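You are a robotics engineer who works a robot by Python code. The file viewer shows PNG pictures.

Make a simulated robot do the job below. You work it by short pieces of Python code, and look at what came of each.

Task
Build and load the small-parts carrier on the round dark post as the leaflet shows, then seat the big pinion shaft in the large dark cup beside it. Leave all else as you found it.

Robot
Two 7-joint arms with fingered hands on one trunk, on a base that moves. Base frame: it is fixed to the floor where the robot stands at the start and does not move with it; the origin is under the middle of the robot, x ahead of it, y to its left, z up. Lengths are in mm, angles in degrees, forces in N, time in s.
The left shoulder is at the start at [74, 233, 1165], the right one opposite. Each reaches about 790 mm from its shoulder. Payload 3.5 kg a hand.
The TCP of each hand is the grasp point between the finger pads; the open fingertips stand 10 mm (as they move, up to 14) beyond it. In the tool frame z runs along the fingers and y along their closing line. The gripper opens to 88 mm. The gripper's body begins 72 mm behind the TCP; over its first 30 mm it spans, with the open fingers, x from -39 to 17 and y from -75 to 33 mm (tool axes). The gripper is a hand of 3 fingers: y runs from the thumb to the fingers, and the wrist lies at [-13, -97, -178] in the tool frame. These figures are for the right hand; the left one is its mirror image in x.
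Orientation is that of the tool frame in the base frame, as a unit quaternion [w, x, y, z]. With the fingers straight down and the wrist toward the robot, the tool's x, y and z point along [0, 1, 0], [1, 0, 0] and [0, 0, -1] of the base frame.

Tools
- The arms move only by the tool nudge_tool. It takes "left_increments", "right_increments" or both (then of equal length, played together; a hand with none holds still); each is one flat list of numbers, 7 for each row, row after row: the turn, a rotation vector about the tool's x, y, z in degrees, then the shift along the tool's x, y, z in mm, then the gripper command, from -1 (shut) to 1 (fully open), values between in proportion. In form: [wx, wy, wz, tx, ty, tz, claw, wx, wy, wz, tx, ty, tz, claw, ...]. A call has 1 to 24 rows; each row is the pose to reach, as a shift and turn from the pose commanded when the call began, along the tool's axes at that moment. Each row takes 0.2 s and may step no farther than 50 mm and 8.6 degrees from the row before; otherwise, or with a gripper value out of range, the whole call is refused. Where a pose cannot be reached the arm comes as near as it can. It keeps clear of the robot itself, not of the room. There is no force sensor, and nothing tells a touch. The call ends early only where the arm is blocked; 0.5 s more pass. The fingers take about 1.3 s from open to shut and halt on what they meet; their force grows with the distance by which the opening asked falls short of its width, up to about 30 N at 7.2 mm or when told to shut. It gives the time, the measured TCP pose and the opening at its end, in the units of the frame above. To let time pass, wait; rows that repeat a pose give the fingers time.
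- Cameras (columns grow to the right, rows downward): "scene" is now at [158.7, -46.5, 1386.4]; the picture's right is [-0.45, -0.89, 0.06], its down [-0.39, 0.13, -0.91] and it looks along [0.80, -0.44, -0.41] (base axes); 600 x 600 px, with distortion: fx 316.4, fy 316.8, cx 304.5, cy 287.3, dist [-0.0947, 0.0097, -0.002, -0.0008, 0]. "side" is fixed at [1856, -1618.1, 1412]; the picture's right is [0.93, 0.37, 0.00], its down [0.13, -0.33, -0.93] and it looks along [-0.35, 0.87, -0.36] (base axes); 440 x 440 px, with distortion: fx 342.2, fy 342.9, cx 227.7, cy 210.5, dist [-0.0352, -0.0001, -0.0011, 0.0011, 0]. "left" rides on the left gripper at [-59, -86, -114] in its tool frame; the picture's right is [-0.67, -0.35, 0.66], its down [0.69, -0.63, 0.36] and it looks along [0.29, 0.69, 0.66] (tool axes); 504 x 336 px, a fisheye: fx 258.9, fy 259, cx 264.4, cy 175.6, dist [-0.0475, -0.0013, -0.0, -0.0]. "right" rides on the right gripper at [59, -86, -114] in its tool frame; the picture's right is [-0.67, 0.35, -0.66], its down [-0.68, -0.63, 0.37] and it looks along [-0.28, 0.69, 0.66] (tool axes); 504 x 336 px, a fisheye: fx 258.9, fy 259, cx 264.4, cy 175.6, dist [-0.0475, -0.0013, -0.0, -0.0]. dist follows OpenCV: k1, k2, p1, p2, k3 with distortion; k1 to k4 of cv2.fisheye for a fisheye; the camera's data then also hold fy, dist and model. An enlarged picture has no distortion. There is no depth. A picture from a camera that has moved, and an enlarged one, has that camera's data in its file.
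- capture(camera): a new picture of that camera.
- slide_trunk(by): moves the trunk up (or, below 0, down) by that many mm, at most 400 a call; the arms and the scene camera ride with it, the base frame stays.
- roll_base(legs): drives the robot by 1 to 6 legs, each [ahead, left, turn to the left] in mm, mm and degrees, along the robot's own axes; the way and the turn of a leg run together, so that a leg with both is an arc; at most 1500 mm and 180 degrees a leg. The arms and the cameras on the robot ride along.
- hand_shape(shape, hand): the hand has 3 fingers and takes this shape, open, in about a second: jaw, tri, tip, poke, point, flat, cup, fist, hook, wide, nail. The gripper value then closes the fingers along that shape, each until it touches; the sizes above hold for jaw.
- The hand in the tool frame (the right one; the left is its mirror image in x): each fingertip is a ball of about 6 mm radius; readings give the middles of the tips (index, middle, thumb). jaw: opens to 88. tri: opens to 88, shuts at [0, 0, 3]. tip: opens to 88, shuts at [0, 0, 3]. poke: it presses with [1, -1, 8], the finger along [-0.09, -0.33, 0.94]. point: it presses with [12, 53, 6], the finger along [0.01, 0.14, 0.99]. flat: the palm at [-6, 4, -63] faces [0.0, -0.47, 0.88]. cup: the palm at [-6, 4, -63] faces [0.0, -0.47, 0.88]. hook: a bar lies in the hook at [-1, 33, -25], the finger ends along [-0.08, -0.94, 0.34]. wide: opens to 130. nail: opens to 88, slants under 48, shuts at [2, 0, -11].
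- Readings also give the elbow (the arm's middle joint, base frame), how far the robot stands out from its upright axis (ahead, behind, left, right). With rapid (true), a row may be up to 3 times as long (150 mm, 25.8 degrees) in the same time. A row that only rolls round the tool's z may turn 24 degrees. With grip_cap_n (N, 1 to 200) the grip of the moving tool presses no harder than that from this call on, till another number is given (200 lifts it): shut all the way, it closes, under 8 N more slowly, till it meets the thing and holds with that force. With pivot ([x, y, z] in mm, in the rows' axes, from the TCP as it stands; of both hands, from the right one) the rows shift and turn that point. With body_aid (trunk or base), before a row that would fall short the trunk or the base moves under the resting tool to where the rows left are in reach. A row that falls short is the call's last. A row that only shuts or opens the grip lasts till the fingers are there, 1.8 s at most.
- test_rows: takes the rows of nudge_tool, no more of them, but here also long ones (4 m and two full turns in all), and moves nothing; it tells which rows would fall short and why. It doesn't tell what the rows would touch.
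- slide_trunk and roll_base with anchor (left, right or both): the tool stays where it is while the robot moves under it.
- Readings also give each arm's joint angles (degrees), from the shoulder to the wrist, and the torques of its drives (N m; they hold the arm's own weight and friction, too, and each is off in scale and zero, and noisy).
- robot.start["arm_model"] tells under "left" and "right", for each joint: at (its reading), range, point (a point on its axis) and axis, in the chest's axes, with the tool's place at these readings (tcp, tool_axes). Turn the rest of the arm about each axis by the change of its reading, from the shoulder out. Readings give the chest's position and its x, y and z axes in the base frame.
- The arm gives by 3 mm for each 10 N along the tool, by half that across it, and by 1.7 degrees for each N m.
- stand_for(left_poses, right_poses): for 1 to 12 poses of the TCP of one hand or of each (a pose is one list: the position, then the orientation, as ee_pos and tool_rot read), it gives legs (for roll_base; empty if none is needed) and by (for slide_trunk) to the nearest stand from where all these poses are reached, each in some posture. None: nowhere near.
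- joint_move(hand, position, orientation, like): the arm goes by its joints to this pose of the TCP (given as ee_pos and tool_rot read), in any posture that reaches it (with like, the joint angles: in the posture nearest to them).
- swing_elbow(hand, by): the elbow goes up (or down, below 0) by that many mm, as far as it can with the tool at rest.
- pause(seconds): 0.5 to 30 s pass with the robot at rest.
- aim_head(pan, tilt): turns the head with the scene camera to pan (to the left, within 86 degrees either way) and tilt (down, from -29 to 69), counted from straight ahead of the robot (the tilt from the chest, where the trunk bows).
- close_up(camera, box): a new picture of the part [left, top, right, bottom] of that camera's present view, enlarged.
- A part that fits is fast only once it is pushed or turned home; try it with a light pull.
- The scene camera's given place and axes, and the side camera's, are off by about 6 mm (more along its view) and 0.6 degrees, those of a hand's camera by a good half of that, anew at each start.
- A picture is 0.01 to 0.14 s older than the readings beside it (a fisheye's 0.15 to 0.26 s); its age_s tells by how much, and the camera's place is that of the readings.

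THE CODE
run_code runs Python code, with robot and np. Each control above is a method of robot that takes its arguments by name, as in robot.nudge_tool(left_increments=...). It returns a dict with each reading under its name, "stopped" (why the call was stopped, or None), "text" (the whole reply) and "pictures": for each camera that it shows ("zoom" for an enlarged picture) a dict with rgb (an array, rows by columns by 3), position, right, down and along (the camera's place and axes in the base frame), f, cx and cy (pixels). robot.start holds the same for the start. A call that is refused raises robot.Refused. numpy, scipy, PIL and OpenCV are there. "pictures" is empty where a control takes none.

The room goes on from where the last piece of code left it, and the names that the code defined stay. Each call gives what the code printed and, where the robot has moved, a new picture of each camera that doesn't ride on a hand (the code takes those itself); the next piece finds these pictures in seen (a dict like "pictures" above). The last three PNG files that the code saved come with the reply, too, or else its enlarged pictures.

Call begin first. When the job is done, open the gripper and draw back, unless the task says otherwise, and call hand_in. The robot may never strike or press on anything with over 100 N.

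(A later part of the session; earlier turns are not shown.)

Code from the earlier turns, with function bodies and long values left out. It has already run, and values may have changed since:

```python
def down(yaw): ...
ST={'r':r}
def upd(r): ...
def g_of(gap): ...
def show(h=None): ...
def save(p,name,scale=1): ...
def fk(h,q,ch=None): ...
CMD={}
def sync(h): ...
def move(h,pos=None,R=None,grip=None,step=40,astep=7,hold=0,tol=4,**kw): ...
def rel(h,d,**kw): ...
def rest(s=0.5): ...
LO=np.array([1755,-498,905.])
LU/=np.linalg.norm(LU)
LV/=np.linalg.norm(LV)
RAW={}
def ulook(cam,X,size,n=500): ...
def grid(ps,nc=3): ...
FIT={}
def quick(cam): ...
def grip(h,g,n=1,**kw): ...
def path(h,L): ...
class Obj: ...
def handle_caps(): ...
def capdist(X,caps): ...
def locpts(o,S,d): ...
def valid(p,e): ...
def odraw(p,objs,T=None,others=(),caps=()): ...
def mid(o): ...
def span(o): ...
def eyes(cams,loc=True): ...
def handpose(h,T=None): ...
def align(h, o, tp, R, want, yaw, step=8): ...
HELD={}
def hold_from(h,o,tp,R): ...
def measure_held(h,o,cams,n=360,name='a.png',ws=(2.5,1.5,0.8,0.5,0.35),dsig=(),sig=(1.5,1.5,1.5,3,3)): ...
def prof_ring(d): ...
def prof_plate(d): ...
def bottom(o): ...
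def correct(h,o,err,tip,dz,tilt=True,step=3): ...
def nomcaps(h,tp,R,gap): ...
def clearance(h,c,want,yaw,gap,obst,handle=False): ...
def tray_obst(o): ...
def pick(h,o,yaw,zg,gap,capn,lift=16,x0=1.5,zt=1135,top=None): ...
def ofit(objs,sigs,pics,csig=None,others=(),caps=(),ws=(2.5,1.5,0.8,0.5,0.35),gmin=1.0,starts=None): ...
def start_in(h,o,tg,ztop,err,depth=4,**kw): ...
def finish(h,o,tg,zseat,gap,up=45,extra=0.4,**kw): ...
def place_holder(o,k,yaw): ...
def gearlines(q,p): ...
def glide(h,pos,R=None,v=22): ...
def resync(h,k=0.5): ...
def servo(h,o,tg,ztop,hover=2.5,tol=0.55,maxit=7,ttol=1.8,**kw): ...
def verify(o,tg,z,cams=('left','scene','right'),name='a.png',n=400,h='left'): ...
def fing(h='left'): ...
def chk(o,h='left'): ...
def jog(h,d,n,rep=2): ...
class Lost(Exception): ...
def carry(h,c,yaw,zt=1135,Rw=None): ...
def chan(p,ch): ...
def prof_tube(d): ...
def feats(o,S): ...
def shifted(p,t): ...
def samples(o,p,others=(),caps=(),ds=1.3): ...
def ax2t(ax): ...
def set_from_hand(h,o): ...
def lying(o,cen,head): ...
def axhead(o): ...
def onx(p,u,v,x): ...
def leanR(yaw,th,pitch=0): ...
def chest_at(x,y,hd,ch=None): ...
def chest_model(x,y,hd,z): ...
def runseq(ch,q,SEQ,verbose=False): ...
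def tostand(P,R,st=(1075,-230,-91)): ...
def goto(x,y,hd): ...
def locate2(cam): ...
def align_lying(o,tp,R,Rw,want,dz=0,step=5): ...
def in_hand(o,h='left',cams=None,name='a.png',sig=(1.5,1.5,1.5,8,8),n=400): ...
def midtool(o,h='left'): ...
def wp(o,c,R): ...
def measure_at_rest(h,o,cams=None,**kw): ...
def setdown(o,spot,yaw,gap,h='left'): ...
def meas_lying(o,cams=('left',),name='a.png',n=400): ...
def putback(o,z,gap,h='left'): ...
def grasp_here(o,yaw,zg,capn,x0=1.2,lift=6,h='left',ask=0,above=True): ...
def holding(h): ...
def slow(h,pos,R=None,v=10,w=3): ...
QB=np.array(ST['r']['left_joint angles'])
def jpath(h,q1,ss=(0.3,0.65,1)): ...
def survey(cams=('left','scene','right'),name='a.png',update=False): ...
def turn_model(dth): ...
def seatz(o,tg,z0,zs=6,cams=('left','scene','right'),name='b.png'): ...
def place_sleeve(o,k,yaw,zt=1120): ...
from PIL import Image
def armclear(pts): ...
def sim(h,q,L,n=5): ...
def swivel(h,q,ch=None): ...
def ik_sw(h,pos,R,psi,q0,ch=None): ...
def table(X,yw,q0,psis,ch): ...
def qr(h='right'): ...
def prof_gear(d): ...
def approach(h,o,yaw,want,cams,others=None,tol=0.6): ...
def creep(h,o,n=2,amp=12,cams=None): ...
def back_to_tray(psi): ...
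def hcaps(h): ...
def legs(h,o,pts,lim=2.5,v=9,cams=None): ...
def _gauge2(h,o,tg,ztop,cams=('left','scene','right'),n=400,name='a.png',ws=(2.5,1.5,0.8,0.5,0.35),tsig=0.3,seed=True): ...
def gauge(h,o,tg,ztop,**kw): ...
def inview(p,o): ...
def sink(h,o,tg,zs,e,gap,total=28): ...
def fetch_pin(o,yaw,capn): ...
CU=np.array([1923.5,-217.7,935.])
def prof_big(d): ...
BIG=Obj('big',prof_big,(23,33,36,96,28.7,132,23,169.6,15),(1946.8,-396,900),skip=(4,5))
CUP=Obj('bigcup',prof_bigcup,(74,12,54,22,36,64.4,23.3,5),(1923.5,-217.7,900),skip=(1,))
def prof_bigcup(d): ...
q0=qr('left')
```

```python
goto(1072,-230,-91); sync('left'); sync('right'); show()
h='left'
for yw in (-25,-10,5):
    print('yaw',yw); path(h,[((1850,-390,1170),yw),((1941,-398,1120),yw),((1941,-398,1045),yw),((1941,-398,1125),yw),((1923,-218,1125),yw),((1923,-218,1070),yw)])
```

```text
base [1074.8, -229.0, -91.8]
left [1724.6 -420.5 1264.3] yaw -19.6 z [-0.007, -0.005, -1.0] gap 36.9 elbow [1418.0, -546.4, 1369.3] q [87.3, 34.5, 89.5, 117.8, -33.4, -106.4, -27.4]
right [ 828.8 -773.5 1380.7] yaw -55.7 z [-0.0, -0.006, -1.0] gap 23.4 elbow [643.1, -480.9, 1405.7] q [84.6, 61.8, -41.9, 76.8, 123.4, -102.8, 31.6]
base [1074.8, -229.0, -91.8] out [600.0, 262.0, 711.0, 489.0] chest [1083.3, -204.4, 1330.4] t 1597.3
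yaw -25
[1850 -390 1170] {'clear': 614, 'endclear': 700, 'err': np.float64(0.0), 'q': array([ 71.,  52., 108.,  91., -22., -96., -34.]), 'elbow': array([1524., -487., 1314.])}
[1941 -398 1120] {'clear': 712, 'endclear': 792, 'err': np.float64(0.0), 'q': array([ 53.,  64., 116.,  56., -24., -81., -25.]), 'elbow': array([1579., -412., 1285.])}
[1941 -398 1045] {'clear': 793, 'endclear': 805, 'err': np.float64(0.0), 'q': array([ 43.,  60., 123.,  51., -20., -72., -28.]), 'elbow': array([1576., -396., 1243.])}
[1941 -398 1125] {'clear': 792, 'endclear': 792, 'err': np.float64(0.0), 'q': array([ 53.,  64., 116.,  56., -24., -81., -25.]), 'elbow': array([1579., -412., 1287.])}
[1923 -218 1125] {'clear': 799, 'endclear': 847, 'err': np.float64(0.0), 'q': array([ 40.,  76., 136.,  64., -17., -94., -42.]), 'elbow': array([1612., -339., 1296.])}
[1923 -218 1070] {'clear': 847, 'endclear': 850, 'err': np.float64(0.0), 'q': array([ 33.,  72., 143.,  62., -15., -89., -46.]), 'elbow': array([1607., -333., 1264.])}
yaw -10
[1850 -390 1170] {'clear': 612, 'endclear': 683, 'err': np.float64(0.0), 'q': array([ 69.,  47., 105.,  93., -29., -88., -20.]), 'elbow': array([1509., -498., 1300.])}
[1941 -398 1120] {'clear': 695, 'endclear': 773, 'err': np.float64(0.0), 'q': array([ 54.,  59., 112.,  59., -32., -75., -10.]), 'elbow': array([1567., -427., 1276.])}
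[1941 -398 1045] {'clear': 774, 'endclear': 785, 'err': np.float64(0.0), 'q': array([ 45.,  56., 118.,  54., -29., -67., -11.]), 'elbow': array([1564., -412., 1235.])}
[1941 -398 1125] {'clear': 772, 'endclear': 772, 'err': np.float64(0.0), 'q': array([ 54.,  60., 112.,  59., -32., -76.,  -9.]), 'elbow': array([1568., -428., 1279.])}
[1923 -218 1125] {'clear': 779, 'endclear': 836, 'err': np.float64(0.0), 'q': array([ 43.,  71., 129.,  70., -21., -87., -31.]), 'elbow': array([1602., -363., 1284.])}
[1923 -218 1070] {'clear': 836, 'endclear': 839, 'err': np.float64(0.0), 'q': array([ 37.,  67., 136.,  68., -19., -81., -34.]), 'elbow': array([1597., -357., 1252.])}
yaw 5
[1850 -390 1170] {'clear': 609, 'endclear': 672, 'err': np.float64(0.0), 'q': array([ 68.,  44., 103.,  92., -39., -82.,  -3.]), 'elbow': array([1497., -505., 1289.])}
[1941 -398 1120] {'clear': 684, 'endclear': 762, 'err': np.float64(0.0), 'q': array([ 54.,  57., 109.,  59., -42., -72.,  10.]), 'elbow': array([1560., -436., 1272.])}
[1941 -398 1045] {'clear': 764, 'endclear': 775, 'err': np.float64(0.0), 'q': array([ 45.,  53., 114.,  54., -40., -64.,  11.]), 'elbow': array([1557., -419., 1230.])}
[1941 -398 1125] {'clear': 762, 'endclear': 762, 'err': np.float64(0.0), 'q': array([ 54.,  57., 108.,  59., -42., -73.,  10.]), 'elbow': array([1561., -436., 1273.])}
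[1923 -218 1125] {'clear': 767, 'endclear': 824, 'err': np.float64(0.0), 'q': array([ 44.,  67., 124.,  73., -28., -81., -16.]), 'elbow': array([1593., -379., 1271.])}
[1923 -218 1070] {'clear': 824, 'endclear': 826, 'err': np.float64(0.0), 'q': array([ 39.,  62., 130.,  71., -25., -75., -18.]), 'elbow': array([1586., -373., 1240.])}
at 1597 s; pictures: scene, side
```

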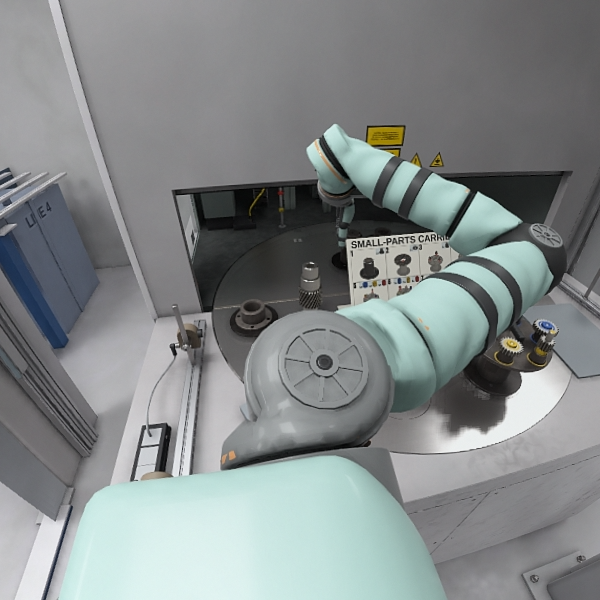

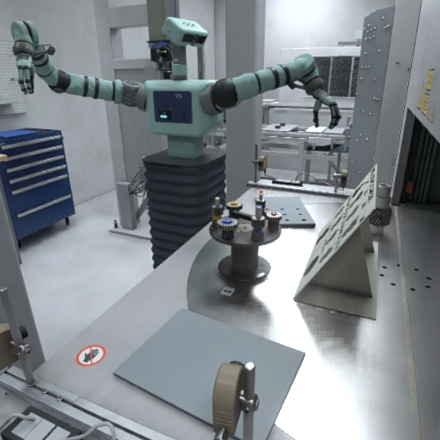

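```python
print('leaflet corners',[np.round(LO+LU*s+LV*t) for s,t in ((0,0),(415,0),(0,295),(415,295))])
move(h,[1830,-370,1200],down(-22),grip=g_of(66),step=20); upd(robot.swing_elbow(hand='left',by=30))
move(h,[1915,-385,1135],down(-25),step=15); rest(); show()
eyes(['left','scene'],False)
def views(X,size,n=560,cams=('left','scene')): return [ulook(c,np.array(X,float),size,n) for c in cams]
ps=views(mid(BIG),215); pc=views(CU,175,cams=('scene',))
save(grid([odraw(p,[BIG],None,(),hcaps(h)) for p in ps]+[odraw(p,[CUP]) for p in pc],3),'a.png'); Image.fromarray(RAW['left']['rgb']).resize((1008,672)).save('b.png')
```

```text
leaflet corners [array([1755., -498.,  905.]), array([1745., -913.,  905.]), array([1872., -501., 1176.]), array([1862., -916., 1176.])]
move err left [ 6.2 -3.3 -3.7] [0.188 0.541 0.175]
move err left [ 5.1 -0.8 -4.4] [ 0.009  0.413 -0.408]
left [1909.8 -384.3 1139.4] yaw -24.7 z [0.006, 0.002, -1.0] gap 66.6 elbow [1556.4, -437.4, 1322.3] q [65.8, 63.4, 118.8, 68.5, -32.2, -80.1, -36.4]
right [ 821.9 -773.1 1379.6] yaw -55.7 z [0.002, -0.006, -1.0] gap 23.4 elbow [643.1, -480.9, 1405.7] q [84.8, 61.8, -42.1, 76.6, 123.5, -102.7, 31.5]
base [1074.3, -229.0, -91.8] out [600.0, 262.0, 901.0, 495.0] chest [1076.1, -203.3, 1329.7] t 1603.4
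at 1603 s; pictures: scene, side, a.png, b.png
```

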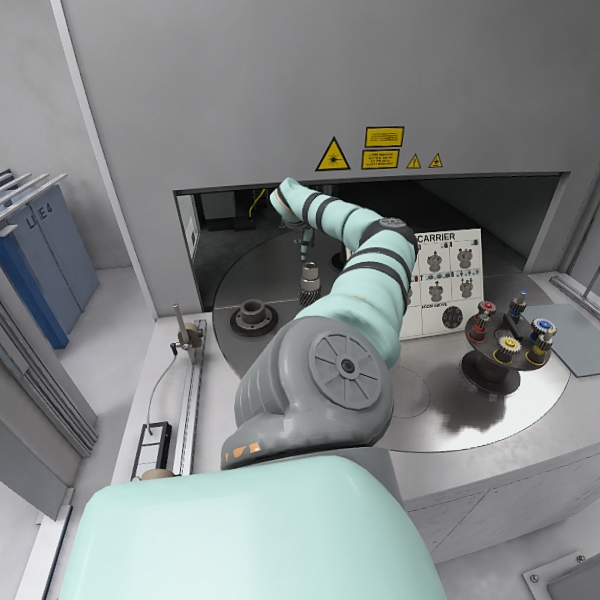

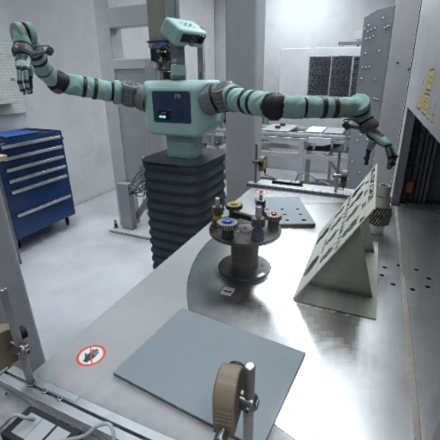

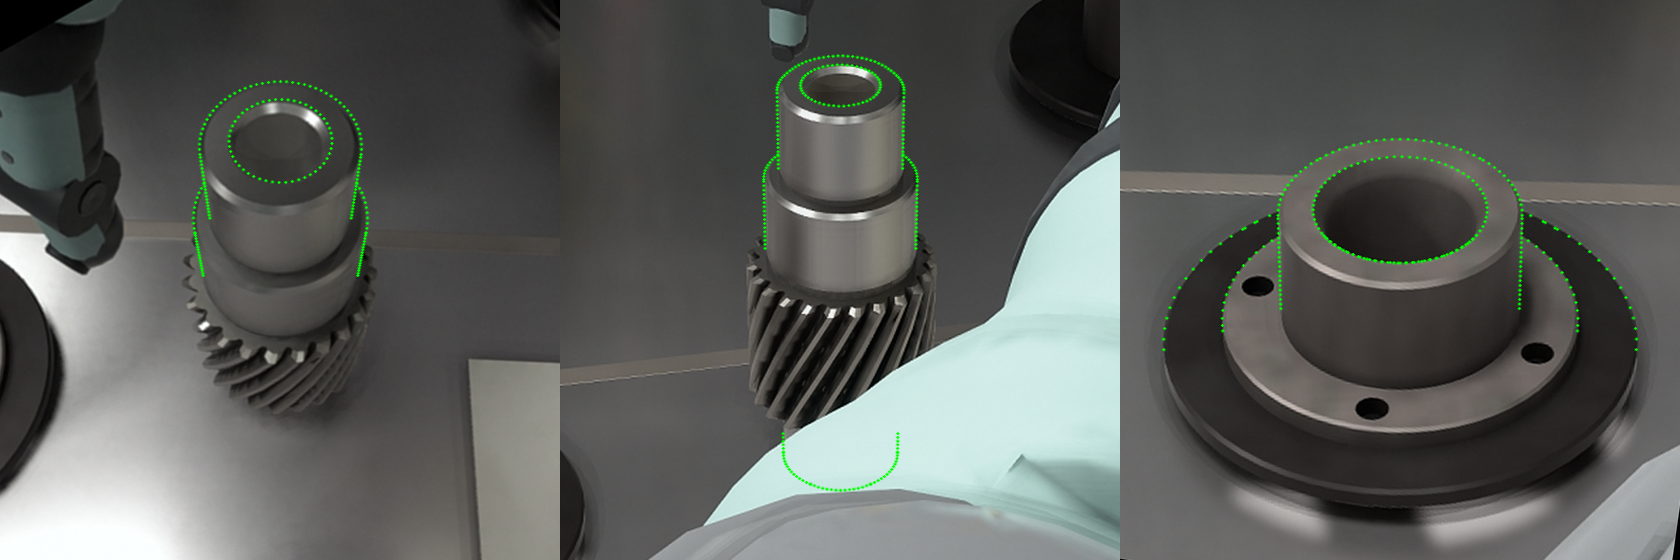

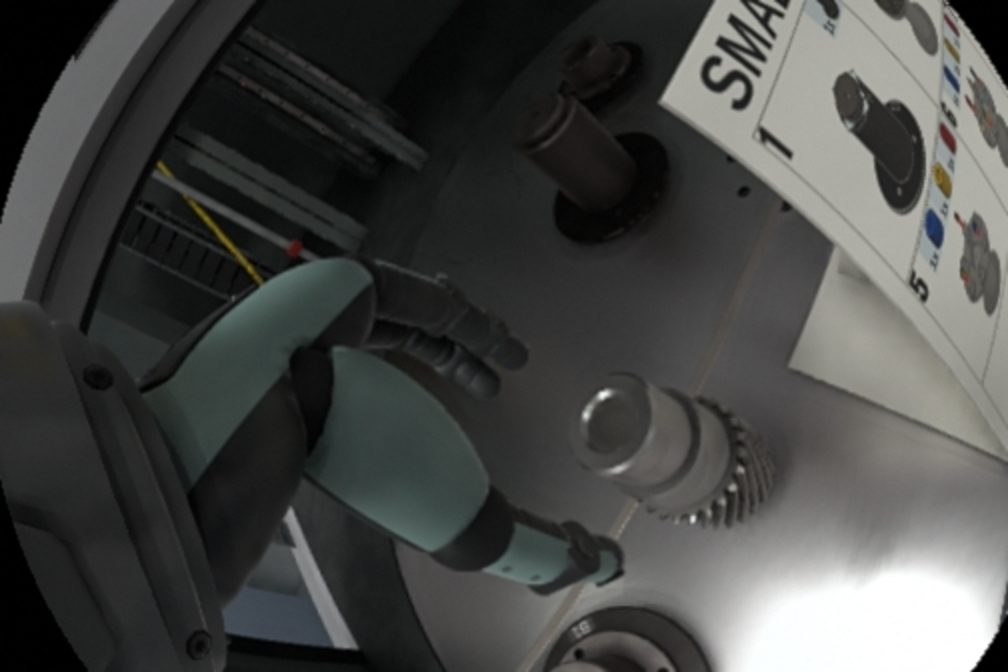

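```python
def eyes(cams,loc=True):
    for c in cams: quick(c)
o=BIG; yaw=-25; resync(h,1.0)
def see_big(held=False,n=520,name='a.png',sig=None,cams=('left','scene')):
    eyes(cams)
    if held: set_from_hand(h,o)
    else: o.c[2]=900; o.t=np.zeros(2)
    ax=o.R()[:,2]; ps=[ulook(c,o.c+ax*138,105,n) for c in cams]+[ulook(c,o.c+ax*30,105,n) for c in cams]; cp=hcaps(h)
    T=ofit([o],[sig or ([1.5,1.5,2,2,2] if held else [2,2,0.3,0,0])],ps,{'left':0.4,'scene':0.8},caps=cp,ws=(3,2,1.2,0.7,0.4))
    tp,R=handpose(h,T); hold_from(h,o,tp,R); L=R.T@(o.c+o.R()[:,2]*148-tp)
    print('big',np.round(o.c,1),'tilt',np.round(o.t,1),'grip point in tool',np.round(L,1),'axis',np.round(np.degrees(HELD[h][1][:2]),1),FIT['st'],{k:np.round(v,1) for k,v in T.items()},'gap',ST['r'][h+'_finger_gap'])
    if name: save(grid([odraw(p,[o],T,(),cp) for p in ps],len(cams)),name)
    return tp,R,L
tp,R,L=see_big()
align(h,o,tp,R,[1.3,0,195],yaw); rest(); tp,R,L=see_big()
align(h,o,tp,R,[1.3,0,151],yaw,step=6); rest(); tp,R,L=see_big(); show(); fing(h)
```

```text
big [1940.6 -398.   899.2] tilt [0. 0.] grip point in tool [-0.9 33.8 91.9] axis [0.2 0.2] {'big/left': [239, 267], 'big/scene': [202, 222]} {'left': array([ 0.2, -0.2,  0.6]), 'scene': array([-1. ,  0.9,  0.4])} gap 66.6
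big [1941.3 -398.   899.9] tilt [0. 0.] grip point in tool [ 2.3  0.2 47. ] axis [-0.  0.] {'big/left': [216, 238], 'big/scene': [172, 187]} {'left': array([ 0.1, -0.2, -0.2]), 'scene': array([-0.3,  0.9,  1.1])} gap 66.6
big [1940.2 -397.9  899.6] tilt [0. 0.] grip point in tool [2.2 0.3 2.6] axis [-0.  -0.1] {'big/left': [135, 141], 'big/scene': [117, 128]} {'left': array([ 0.2, -0.2,  0.4]), 'scene': array([-0.8,  0.8,  0.5])} gap 66.6
left [1939.2 -401.  1049.5] yaw -25.2 z [0.0, 0.0, -1.0] gap 66.6 elbow [1573.6, -397.9, 1262.0] q [45.4, 62.6, 128.2, 47.9, -27.5, -68.4, -30.4]
right [ 821.8 -773.2 1379.5] yaw -55.7 z [0.005, -0.003, -1.0] gap 23.4 elbow [644.2, -477.5, 1406.3] q [84.4, 61.8, -42.1, 76.8, 123.3, -102.3, 31.4]
base [1074.3, -229.0, -91.8] out [600.0, 262.0, 931.0, 496.0] chest [1077.5, -201.9, 1332.1] t 1608.5
   gap 66.6 [[-4.7, 38.6, 3.0], [10.0, 39.6, 4.2], [-0.2, -40.1, 3.3]]
at 1608 s; pictures: scene, side, a.png
```

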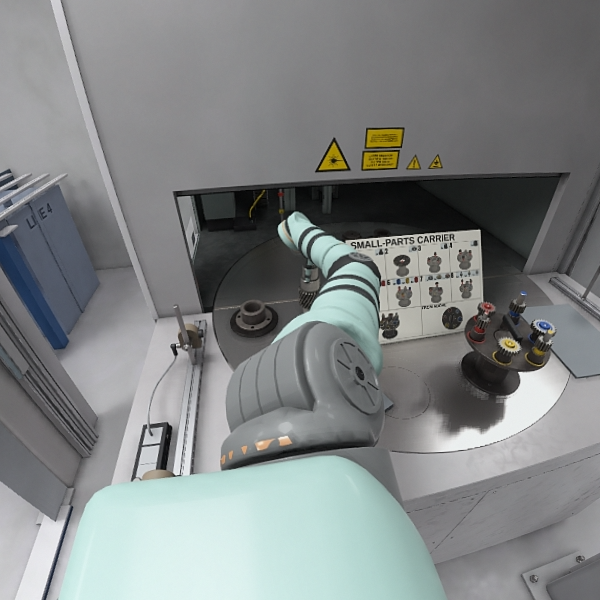

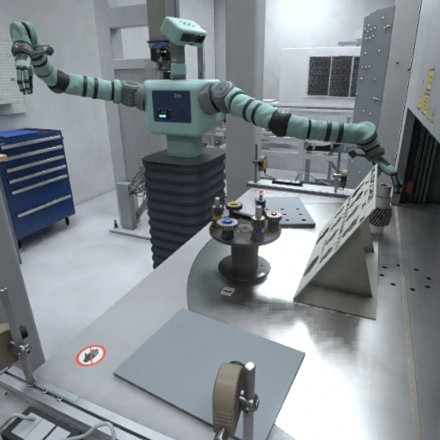

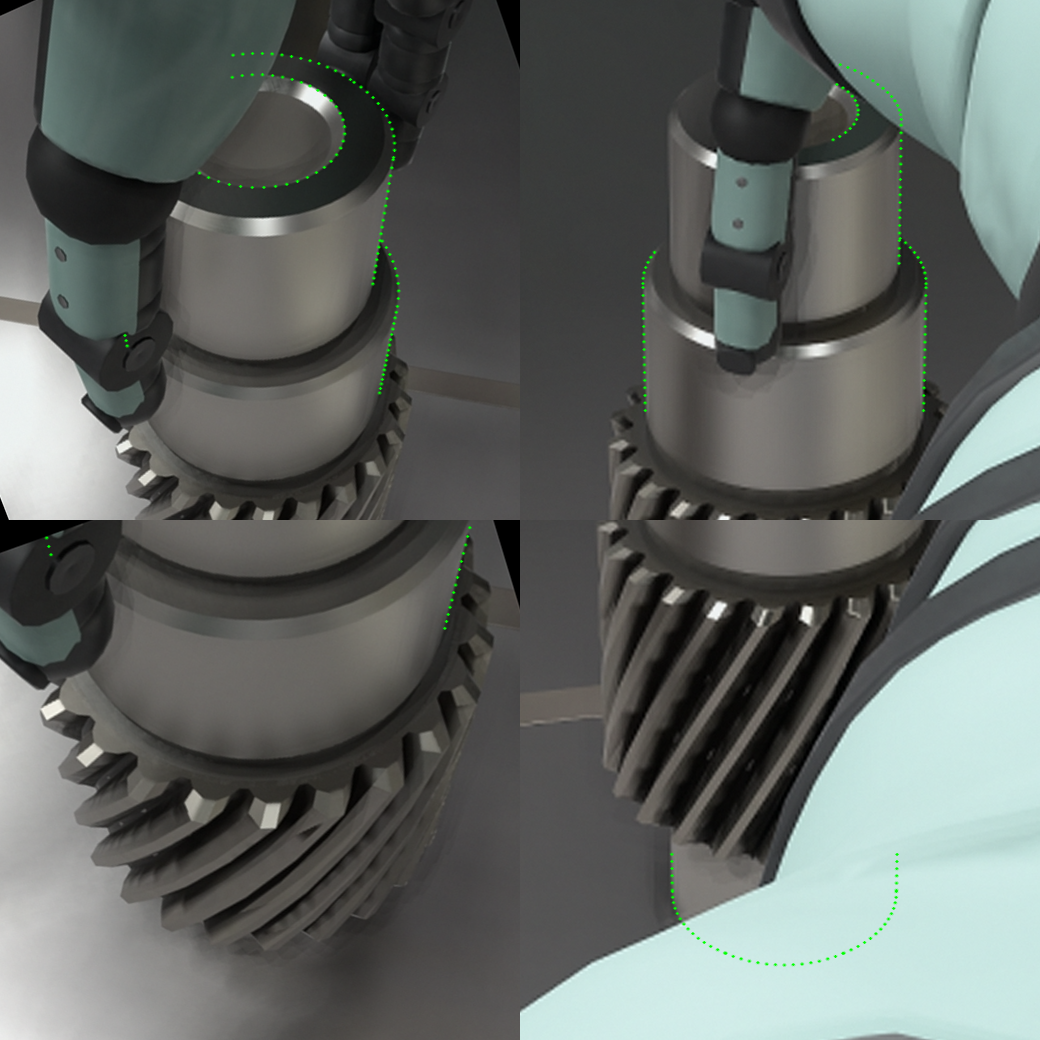

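```python
def prof_big(d):
    r1,h1,Rg,h2,r2,h3,r3,H,rb=d; c=2.0
    return np.array([(0,0),(r1-c,0),(r1,c),(r1,h1),(Rg,h1),(Rg,h2),(r2,h2),(r2,h3-c),(r2-c,h3),(r3,h3),(r3,H-c),(r3-c,H),(0,H)]),[(rb,H+.01,'gray',0),(r3-c,H+.01,'gray',1),(r2-c,h3+.01,'gray',1)]
BIG.fn=prof_big
tp,R,L=see_big()
if abs(L[0]-1.4)>0.5: align(h,o,tp,R,[1.3,0,151],yaw,step=2); rest(); tp,R,L=see_big()
TQ0=np.array(ST['r']['left_joint torques']); Z0=ST['r']['left_ee_pos'][2]
grip(h,-1,4,grip_cap_n=200); fing(h); rest(1); TQ1=np.array(ST['r']['left_joint torques']); see_big(True,name='b.png')
rel(h,[0,0,8],step=1.5); rest(1); TQ2=np.array(ST['r']['left_joint torques']); fing(h); see_big(True); show()
print(TQ0,TQ1,TQ2,Z0)
```

```text
big [1939.5 -397.9  899.9] tilt [0. 0.] grip point in tool [ 1.8 -0.4  2. ] axis [-0.  -0.1] {'big/left': [200, 224], 'big/scene': [152, 173]} {'left': array([ 0.3, -0.2,  0. ]), 'scene': array([-1.2,  0.7,  0.6])} gap 66.6
   gap 31.1 [[-5.5, 24.1, 3.6], [9.9, 23.5, 3.3], [0.4, -25.7, 3.5]]
big [1940.1 -397.9  899.4] tilt [0.  0.1] grip point in tool [ 2.3 -0.8  1.8] axis [-0.   0.1] {'big/left': [182, 217], 'big/scene': [170, 191]} {'left': array([ 0.3, -0.2, -0.1]), 'scene': array([-1.1,  0.9,  0.6])} gap 31.1
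move err left [-0.823  3.862  6.801] [ 0.016 -0.146  0.408]
   gap 29.7 [[-3.8, 22.7, 3.4], [10.6, 23.3, 4.6], [-1.6, -26.1, 2.8]]
big [1941.1 -399.   899.8] tilt [-0.2  0.2] grip point in tool [ 1.8 -1.4  2.9] axis [0.1 0. ] {'big/left': [182, 226], 'big/scene': [188, 219]} {'left': array([ 0.3, -0. , -0.2]), 'scene': array([-1.2,  0.2,  0.7])} gap 29.7
left [1941.5 -402.  1050.9] yaw -25.2 z [-0.002, -0.001, -1.0] gap 29.7 elbow [1571.9, -394.9, 1265.4] q [46.3, 62.5, 127.7, 49.1, -27.5, -69.1, -30.7]
right [ 823.5 -772.5 1380.6] yaw -55.7 z [0.003, -0.003, -1.0] gap 23.4 elbow [644.2, -475.2, 1405.4] q [84.2, 62.1, -41.9, 76.9, 123.5, -102.3, 31.2]
base [1074.3, -229.0, -91.8] out [601.0, 262.0, 926.0, 493.0] chest [1082.9, -204.1, 1332.7] t 1614.4
[ 5.8  13.12 -2.94  2.07  0.29  0.19  0.2 ] [ 4.83 13.98 -2.92  2.94 -0.11  0.33  0.16] [ 8.44 20.46 -5.47  3.85  1.83  1.39  0.13] 1049.5
at 1614 s; pictures: scene, side, b.png, a.png
```

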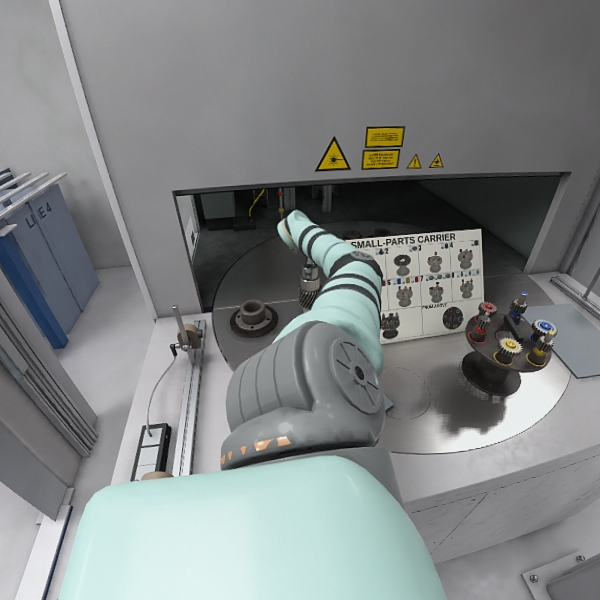

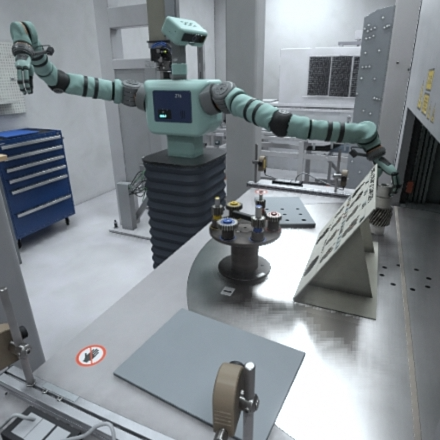

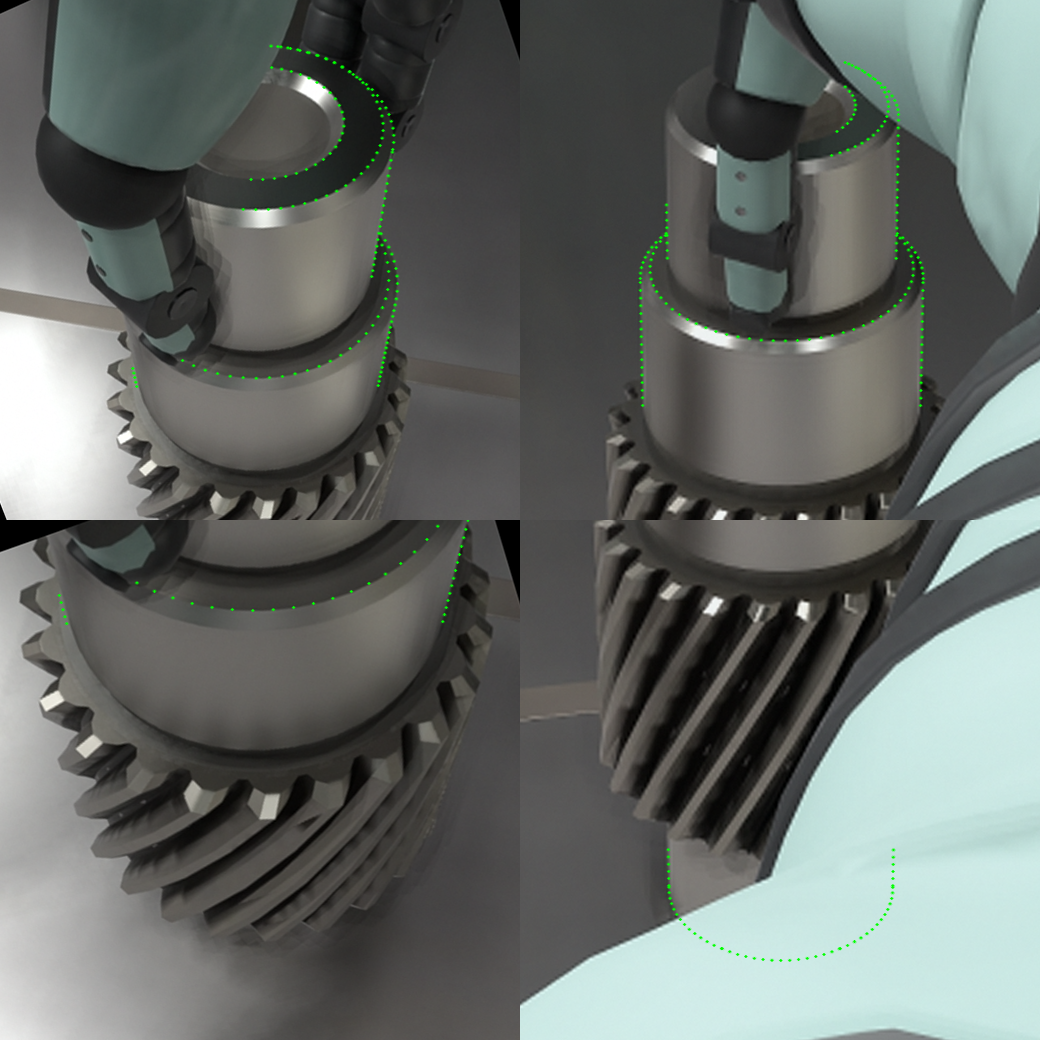

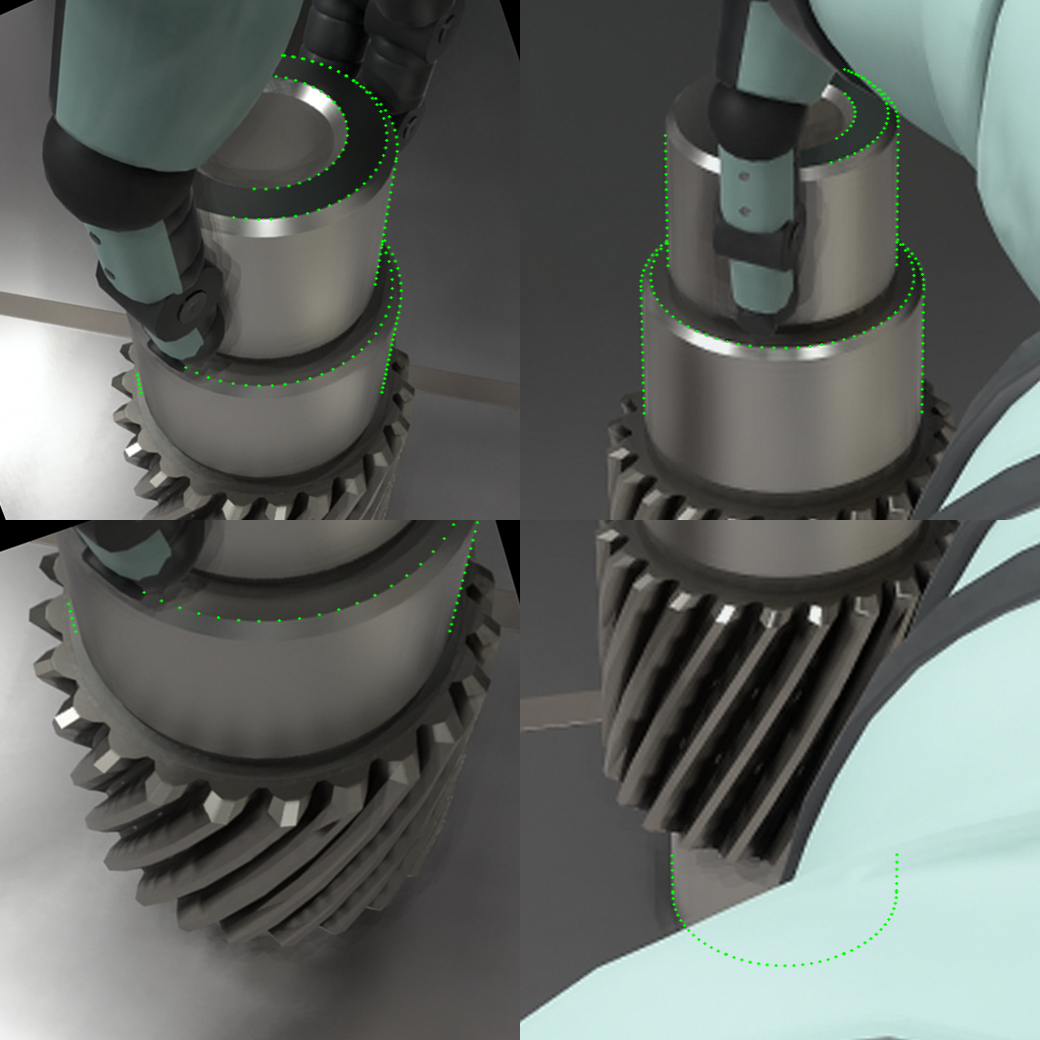

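```python
def jac_z(h):
    q=qr(h); p0=fk(h,q)[0]; return np.array([(fk(h,q+np.eye(7)[i]*0.01)[0]-p0)/np.radians(0.01)/1000 for i in range(7)])
def load(TQ=None):
    J=jac_z(h); d=np.array(ST['r']['left_joint torques'])-(TQ0 if TQ is None else TQ); return np.round(np.linalg.lstsq(J,d,rcond=None)[0],1)
print(load())
for i in range(3):
    rel(h,[0,0,4],step=1.5,tol=30); rest(1); tp,R,L=see_big(True); print('load',load(),'tcp',ST['r']['left_ee_pos'],'cmd',np.round(CMD[h][0],1))
    if o.c[2]>902.5 or L[2]>8: break
```

```text
[-0.8 -0.4 16.3]
big [1940.6 -397.9  900.1] tilt [-0.3  0.7] grip point in tool [ 2.1 -1.3  4.5] axis [0.5 0.4] {'big/left': [184, 225], 'big/scene': [184, 224]} {'left': array([ 0.3, -0.2, -0.1]), 'scene': array([-0.9,  0.7,  0.6])} gap 28.3
load [-1.3 -1.5 24.1] tcp [1943.4, -400.4, 1051.3] cmd [1940.5 -398.1 1061.6]
big [1941.1 -398.9  900.6] tilt [-0.5  0.5] grip point in tool [ 2.4 -1.5  8.6] axis [0.5 0.1] {'big/left': [193, 243], 'big/scene': [201, 230]} {'left': array([ 0.3, -0.1, -0.3]), 'scene': array([-1.3,  0.3,  1.2])} gap 28.3
load [ 0.4 -1.8 22.7] tcp [1942.3, -400.5, 1056.4] cmd [1940.5 -398.1 1065.6]
at 1618 s; pictures: scene, side, a.png
```

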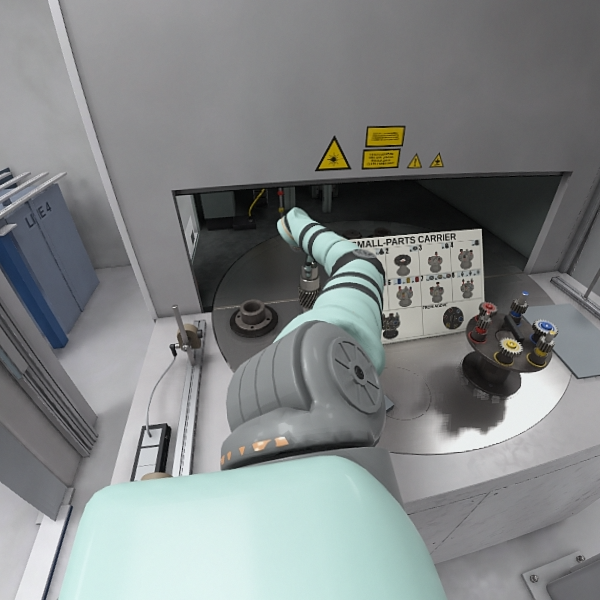

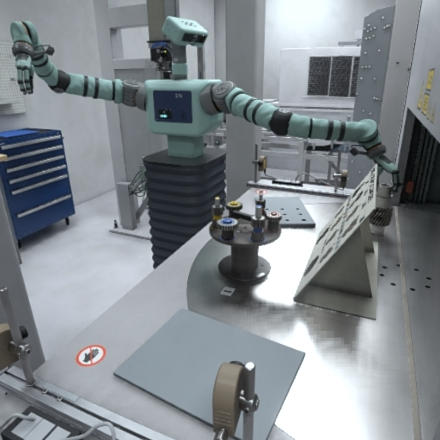

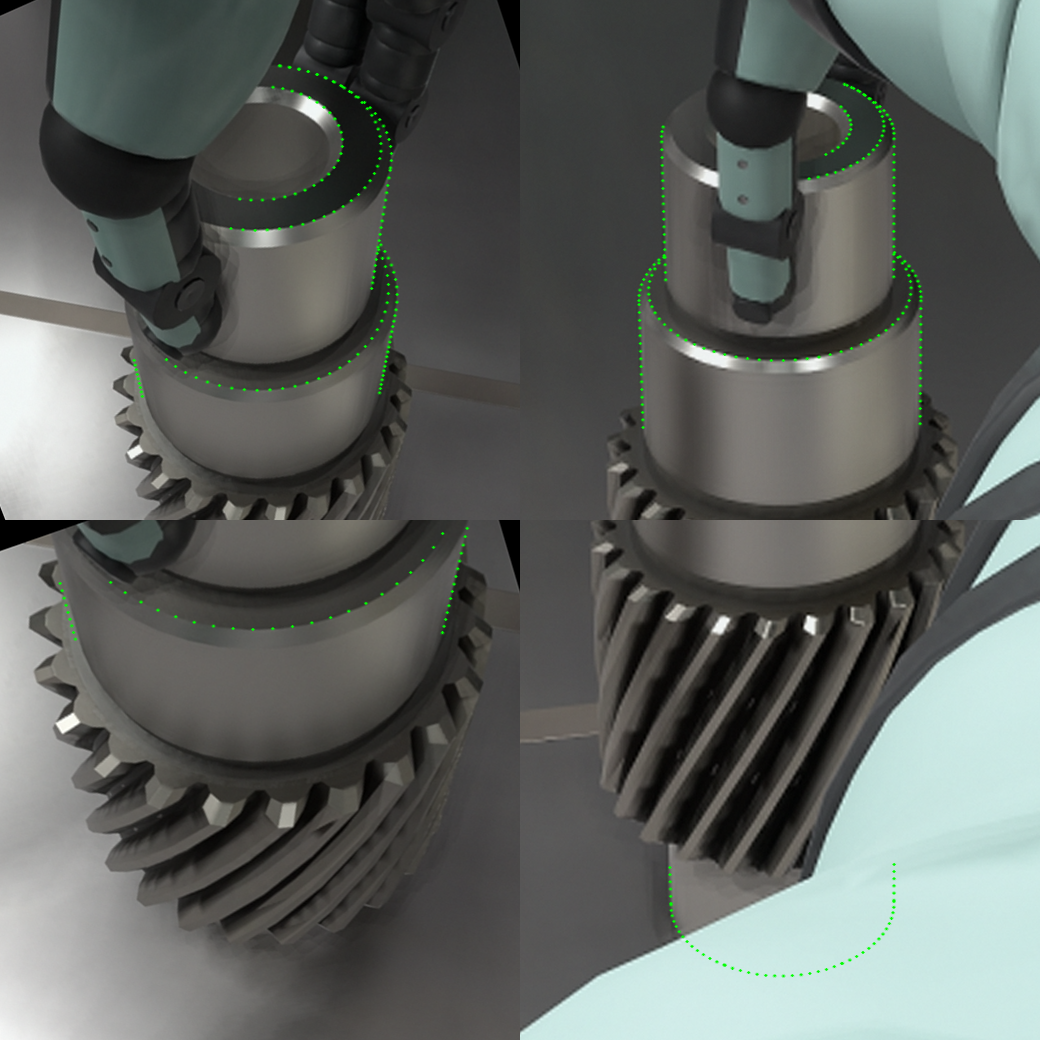

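```python
tp,R,L=see_big(True); print(load())
rel(h,[0,0,-8.5],step=1.5,tol=30); rest(1); tp,R,L=see_big(True); print('load',load(),'tcp',ST['r']['left_ee_pos'],'cmd',np.round(CMD[h][0],1))
grip(h,g_of(70),3); rest(1); print('load open',load(),ST['r']['left_ee_pos']); rel(h,[0,0,55],step=8); rest(); tp,R,L=see_big(); show()
```

```text
big [1941.1 -398.9  900.7] tilt [-0.5  0.5] grip point in tool [ 2.4 -1.5  8.6] axis [0.5 0.1] {'big/left': [194, 240], 'big/scene': [202, 229]} {'left': array([ 0.3, -0.1, -0.3]), 'scene': array([-1.2,  0.3,  1.2])} gap 28.3
[ 0.4 -1.8 22.7]
big [1941.2 -399.5  900.3] tilt [-0.4  0.1] grip point in tool [ 2.2 -1.2  7.4] axis [0.3 0. ] {'big/left': [191, 231], 'big/scene': [207, 230]} {'left': array([ 0.2,  0.1, -0.3]), 'scene': array([-1.1, -0.3,  1.1])} gap 28.6
load [-0.2  2.4  5.8] tcp [1941.6, -400.8, 1055.7] cmd [1940.5 -398.1 1057.1]
load open [ 0.3 -0.3 -0.9] [1938.9, -399.8, 1056.0]
big [1942.8 -398.8  899.5] tilt [0. 0.] grip point in tool [ 1.1  0.7 65.6] axis [ 0. -0.] {'big/left': [291, 359], 'big/scene': [253, 285]} {'left': array([-0. , -0.1,  0.4]), 'scene': array([0. , 0.5, 0.5])} gap 69.0
left [1939.7 -399.7 1112.3] yaw -25.2 z [0.0, 0.0, -1.0] gap 69.0 elbow [1578.1, -403.8, 1297.2] q [53.4, 65.8, 121.6, 52.1, -29.6, -75.6, -27.7]
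right [ 821.1 -772.  1379.2] yaw -55.7 z [0.003, -0.003, -1.0] gap 23.4 elbow [641.3, -478.4, 1406.9] q [84.4, 61.8, -42.0, 76.9, 123.3, -102.4, 31.4]
base [1074.3, -229.0, -91.8] out [600.0, 262.0, 933.0, 496.0] chest [1076.6, -200.9, 1331.8] t 1625.8
at 1626 s; pictures: scene, side, a.png
```

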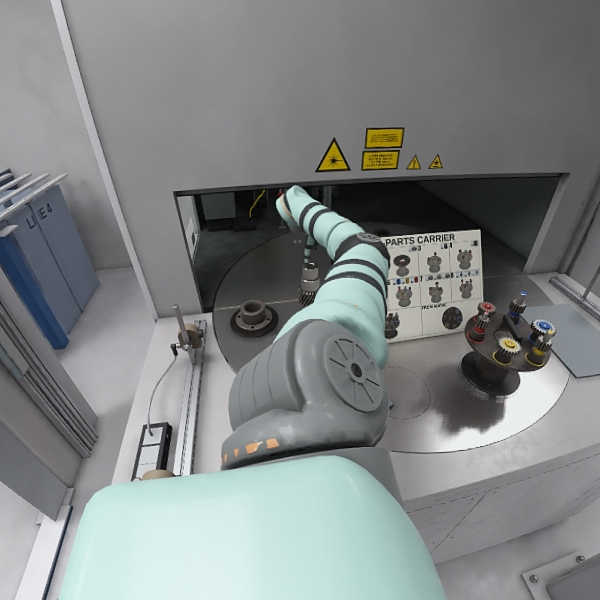

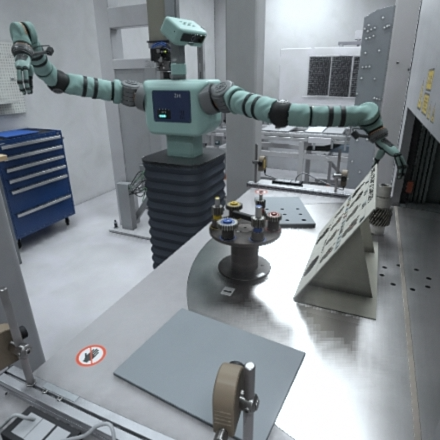

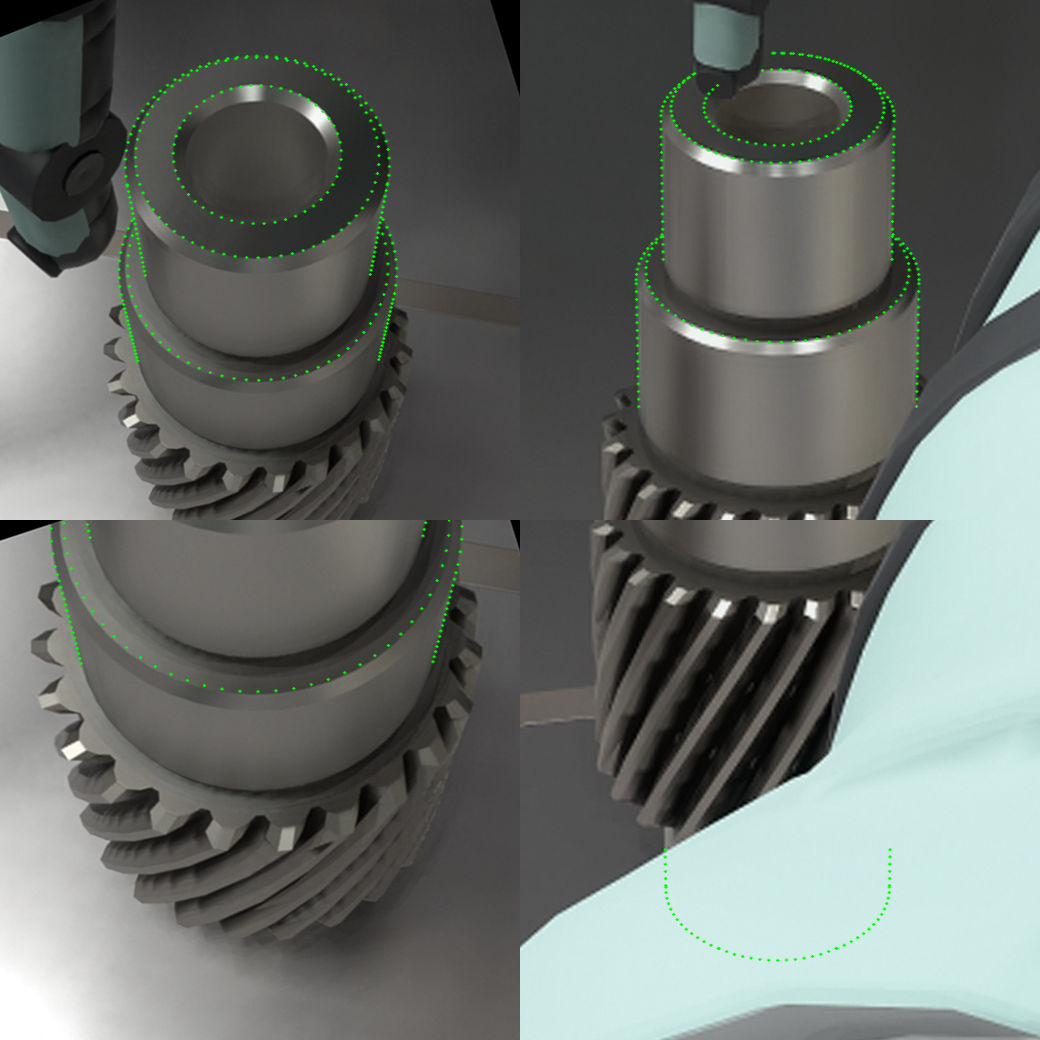

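```python
def side(psi,p=0):
    a,b=np.radians([psi,p]); z=np.array([np.cos(a)*np.cos(b),np.sin(a)*np.cos(b),-np.sin(b)]); y=np.array([-np.sin(a),np.cos(a),0]); return np.c_[np.cross(y,z),y,z]
def sidepos(c,psi,zt,L=(0,-35),p=0): return np.r_[np.array(c[:2]),zt]-side(psi,p)@np.array([0,L[0],L[1]])
for psi in (-45,-30,-15):
    print('psi',psi)
    path(h,[((1840,-350,1190),-10),((1830,-330,1190),side(psi,60)@np.eye(3)),((1830,-330,1150),side(psi,30)),(sidepos(o.c,psi,1057,(0,60)),side(psi)),(sidepos(o.c,psi,1057),side(psi)),(sidepos(o.c,psi,1130),side(psi)),(sidepos(CUP.c,psi,1130),side(psi)),(sidepos(CUP.c,psi,1080),side(psi))])
```

```text
psi -45
[1840 -350 1190] {'clear': 695, 'endclear': 695, 'err': np.float64(0.0), 'q': array([ 74.,  52., 107.,  95., -33., -88., -28.]), 'elbow': array([1515., -487., 1336.])}
[1830 -330 1190] {'clear': 651, 'endclear': 651, 'err': np.float64(0.0), 'q': array([ 82.,  45., 111., 110., -41., -61.,  12.]), 'elbow': array([1475., -517., 1351.])}
[1830 -330 1150] {'clear': 651, 'endclear': 661, 'err': np.float64(0.0), 'q': array([ 72.,  43., 131., 117.,  15., -71.,  -0.]), 'elbow': array([1481., -509., 1295.])}
[1900. -356. 1057.] {'clear': 668, 'endclear': 727, 'err': np.float64(0.0), 'q': array([ 45.,  38., 147.,  79.,  67., -59., -14.]), 'elbow': array([1487., -439., 1167.])}
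[1968. -424. 1057.] {'clear': 731, 'endclear': 769, 'err': np.float64(0.0), 'q': array([ 41.,  46., 147.,  51.,  73., -42., -40.]), 'elbow': array([1525., -411., 1183.])}
[1968. -424. 1130.] {'clear': 732, 'endclear': 732, 'err': np.float64(0.0), 'q': array([ 53.,  48., 141.,  67.,  55., -44., -25.]), 'elbow': array([1521., -449., 1228.])}
[1948. -242. 1130.] {'clear': 740, 'endclear': 811, 'err': np.float64(0.0), 'q': array([ 34.,  51., 147.,  77.,  54., -66.,   6.]), 'elbow': array([1547., -374., 1182.])}
[1948. -242. 1080.] {'clear': 813, 'endclear': 826, 'err': np.float64(0.0), 'q': array([ 26.,  45., 147.,  69.,  63., -59.,  -0.]), 'elbow': array([1533., -350., 1146.])}
psi -30
[1840 -350 1190] {'clear': 695, 'endclear': 695, 'err': np.float64(0.0), 'q': array([ 74.,  52., 107.,  95., -33., -88., -28.]), 'elbow': array([1515., -487., 1336.])}
[1830 -330 1190] {'clear': 635, 'endclear': 635, 'err': np.float64(0.0), 'q': array([ 80.,  40., 110., 107., -59., -54.,  39.]), 'elbow': array([1459., -527., 1334.])}
[1830 -330 1150] {'clear': 626, 'endclear': 629, 'err': np.float64(0.0), 'q': array([ 63.,  27., 121., 117.,  -4., -50.,  28.]), 'elbow': array([1422., -517., 1223.])}
[1891. -369. 1057.] {'clear': 637, 'endclear': 753, 'err': np.float64(0.0), 'q': array([ 26.,  14., 105.,  81.,  28.,   1.,  34.]), 'elbow': array([1403., -380., 1074.])}
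[1973. -416. 1057.] {'clear': 757, 'endclear': 799, 'err': np.float64(0.0), 'q': array([24., 34., 98., 47., 23., 20., 31.]), 'elbow': array([1497., -365., 1119.])}
[1973. -416. 1130.] {'clear': 746, 'endclear': 746, 'err': np.float64(0.0), 'q': array([ 36.,  33., 108.,  64.,  22.,   3.,  24.]), 'elbow': array([1485., -416., 1143.])}
[1954. -235. 1130.] {'clear': 753, 'endclear': 825, 'err': np.float64(0.0), 'q': array([ 18.,  30., 116.,  80.,  37., -22.,  36.]), 'elbow': array([1484., -332., 1094.])}
[1954. -235. 1080.] {'clear': 829, 'endclear': 858, 'err': np.float64(0.0), 'q': array([ 10.,  26., 108.,  72.,  45.,  -9.,  34.]), 'elbow': array([1470., -289., 1075.])}
psi -15
[1840 -350 1190] {'clear': 695, 'endclear': 695, 'err': np.float64(0.0), 'q': array([ 74.,  52., 107.,  95., -33., -88., -28.]), 'elbow': array([1515., -487., 1336.])}
[1830 -330 1190] {'clear': 632, 'endclear': 632, 'err': np.float64(0.0), 'q': array([ 75.,  38., 106., 101., -76., -59.,  71.]), 'elbow': array([1454., -528., 1309.])}
[1830 -330 1150] {'clear': 617, 'endclear': 620, 'err': np.float64(0.0), 'q': array([ 61.,  21., 115., 112., -42., -36.,  66.]), 'elbow': array([1398., -518., 1206.])}
[1885. -383. 1057.] {'clear': 626, 'endclear': 672, 'err': np.float64(0.0), 'q': array([ 50.,  25., 130.,  73., -43.,  25.,  65.]), 'elbow': array([1428., -473., 1158.])}
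[1977. -408. 1057.] {'clear': 683, 'endclear': 785, 'err': np.float64(0.1), 'q': array([ 38.,  48., 142.,  28., -41.,  46.,  36.]), 'elbow': array([1535., -398., 1184.])}
[1977. -408. 1130.] {'clear': 722, 'endclear': 722, 'err': np.float64(0.0), 'q': array([ 53.,  45., 133.,  53., -43.,  29.,  45.]), 'elbow': array([1512., -455., 1220.])}
[1957. -227. 1130.] {'clear': 721, 'endclear': 791, 'err': np.float64(0.0), 'q': array([ 27.,  33., 118.,  77., -23.,  -6.,  78.]), 'elbow': array([1490., -370., 1116.])}
[1957. -227. 1080.] {'clear': 792, 'endclear': 801, 'err': np.float64(0.0), 'q': array([ 25.,  32., 122.,  68., -25.,   5.,  76.]), 'elbow': array([1490., -360., 1110.])}
at 1626 s; pictures: none, as the robot has not moved
```

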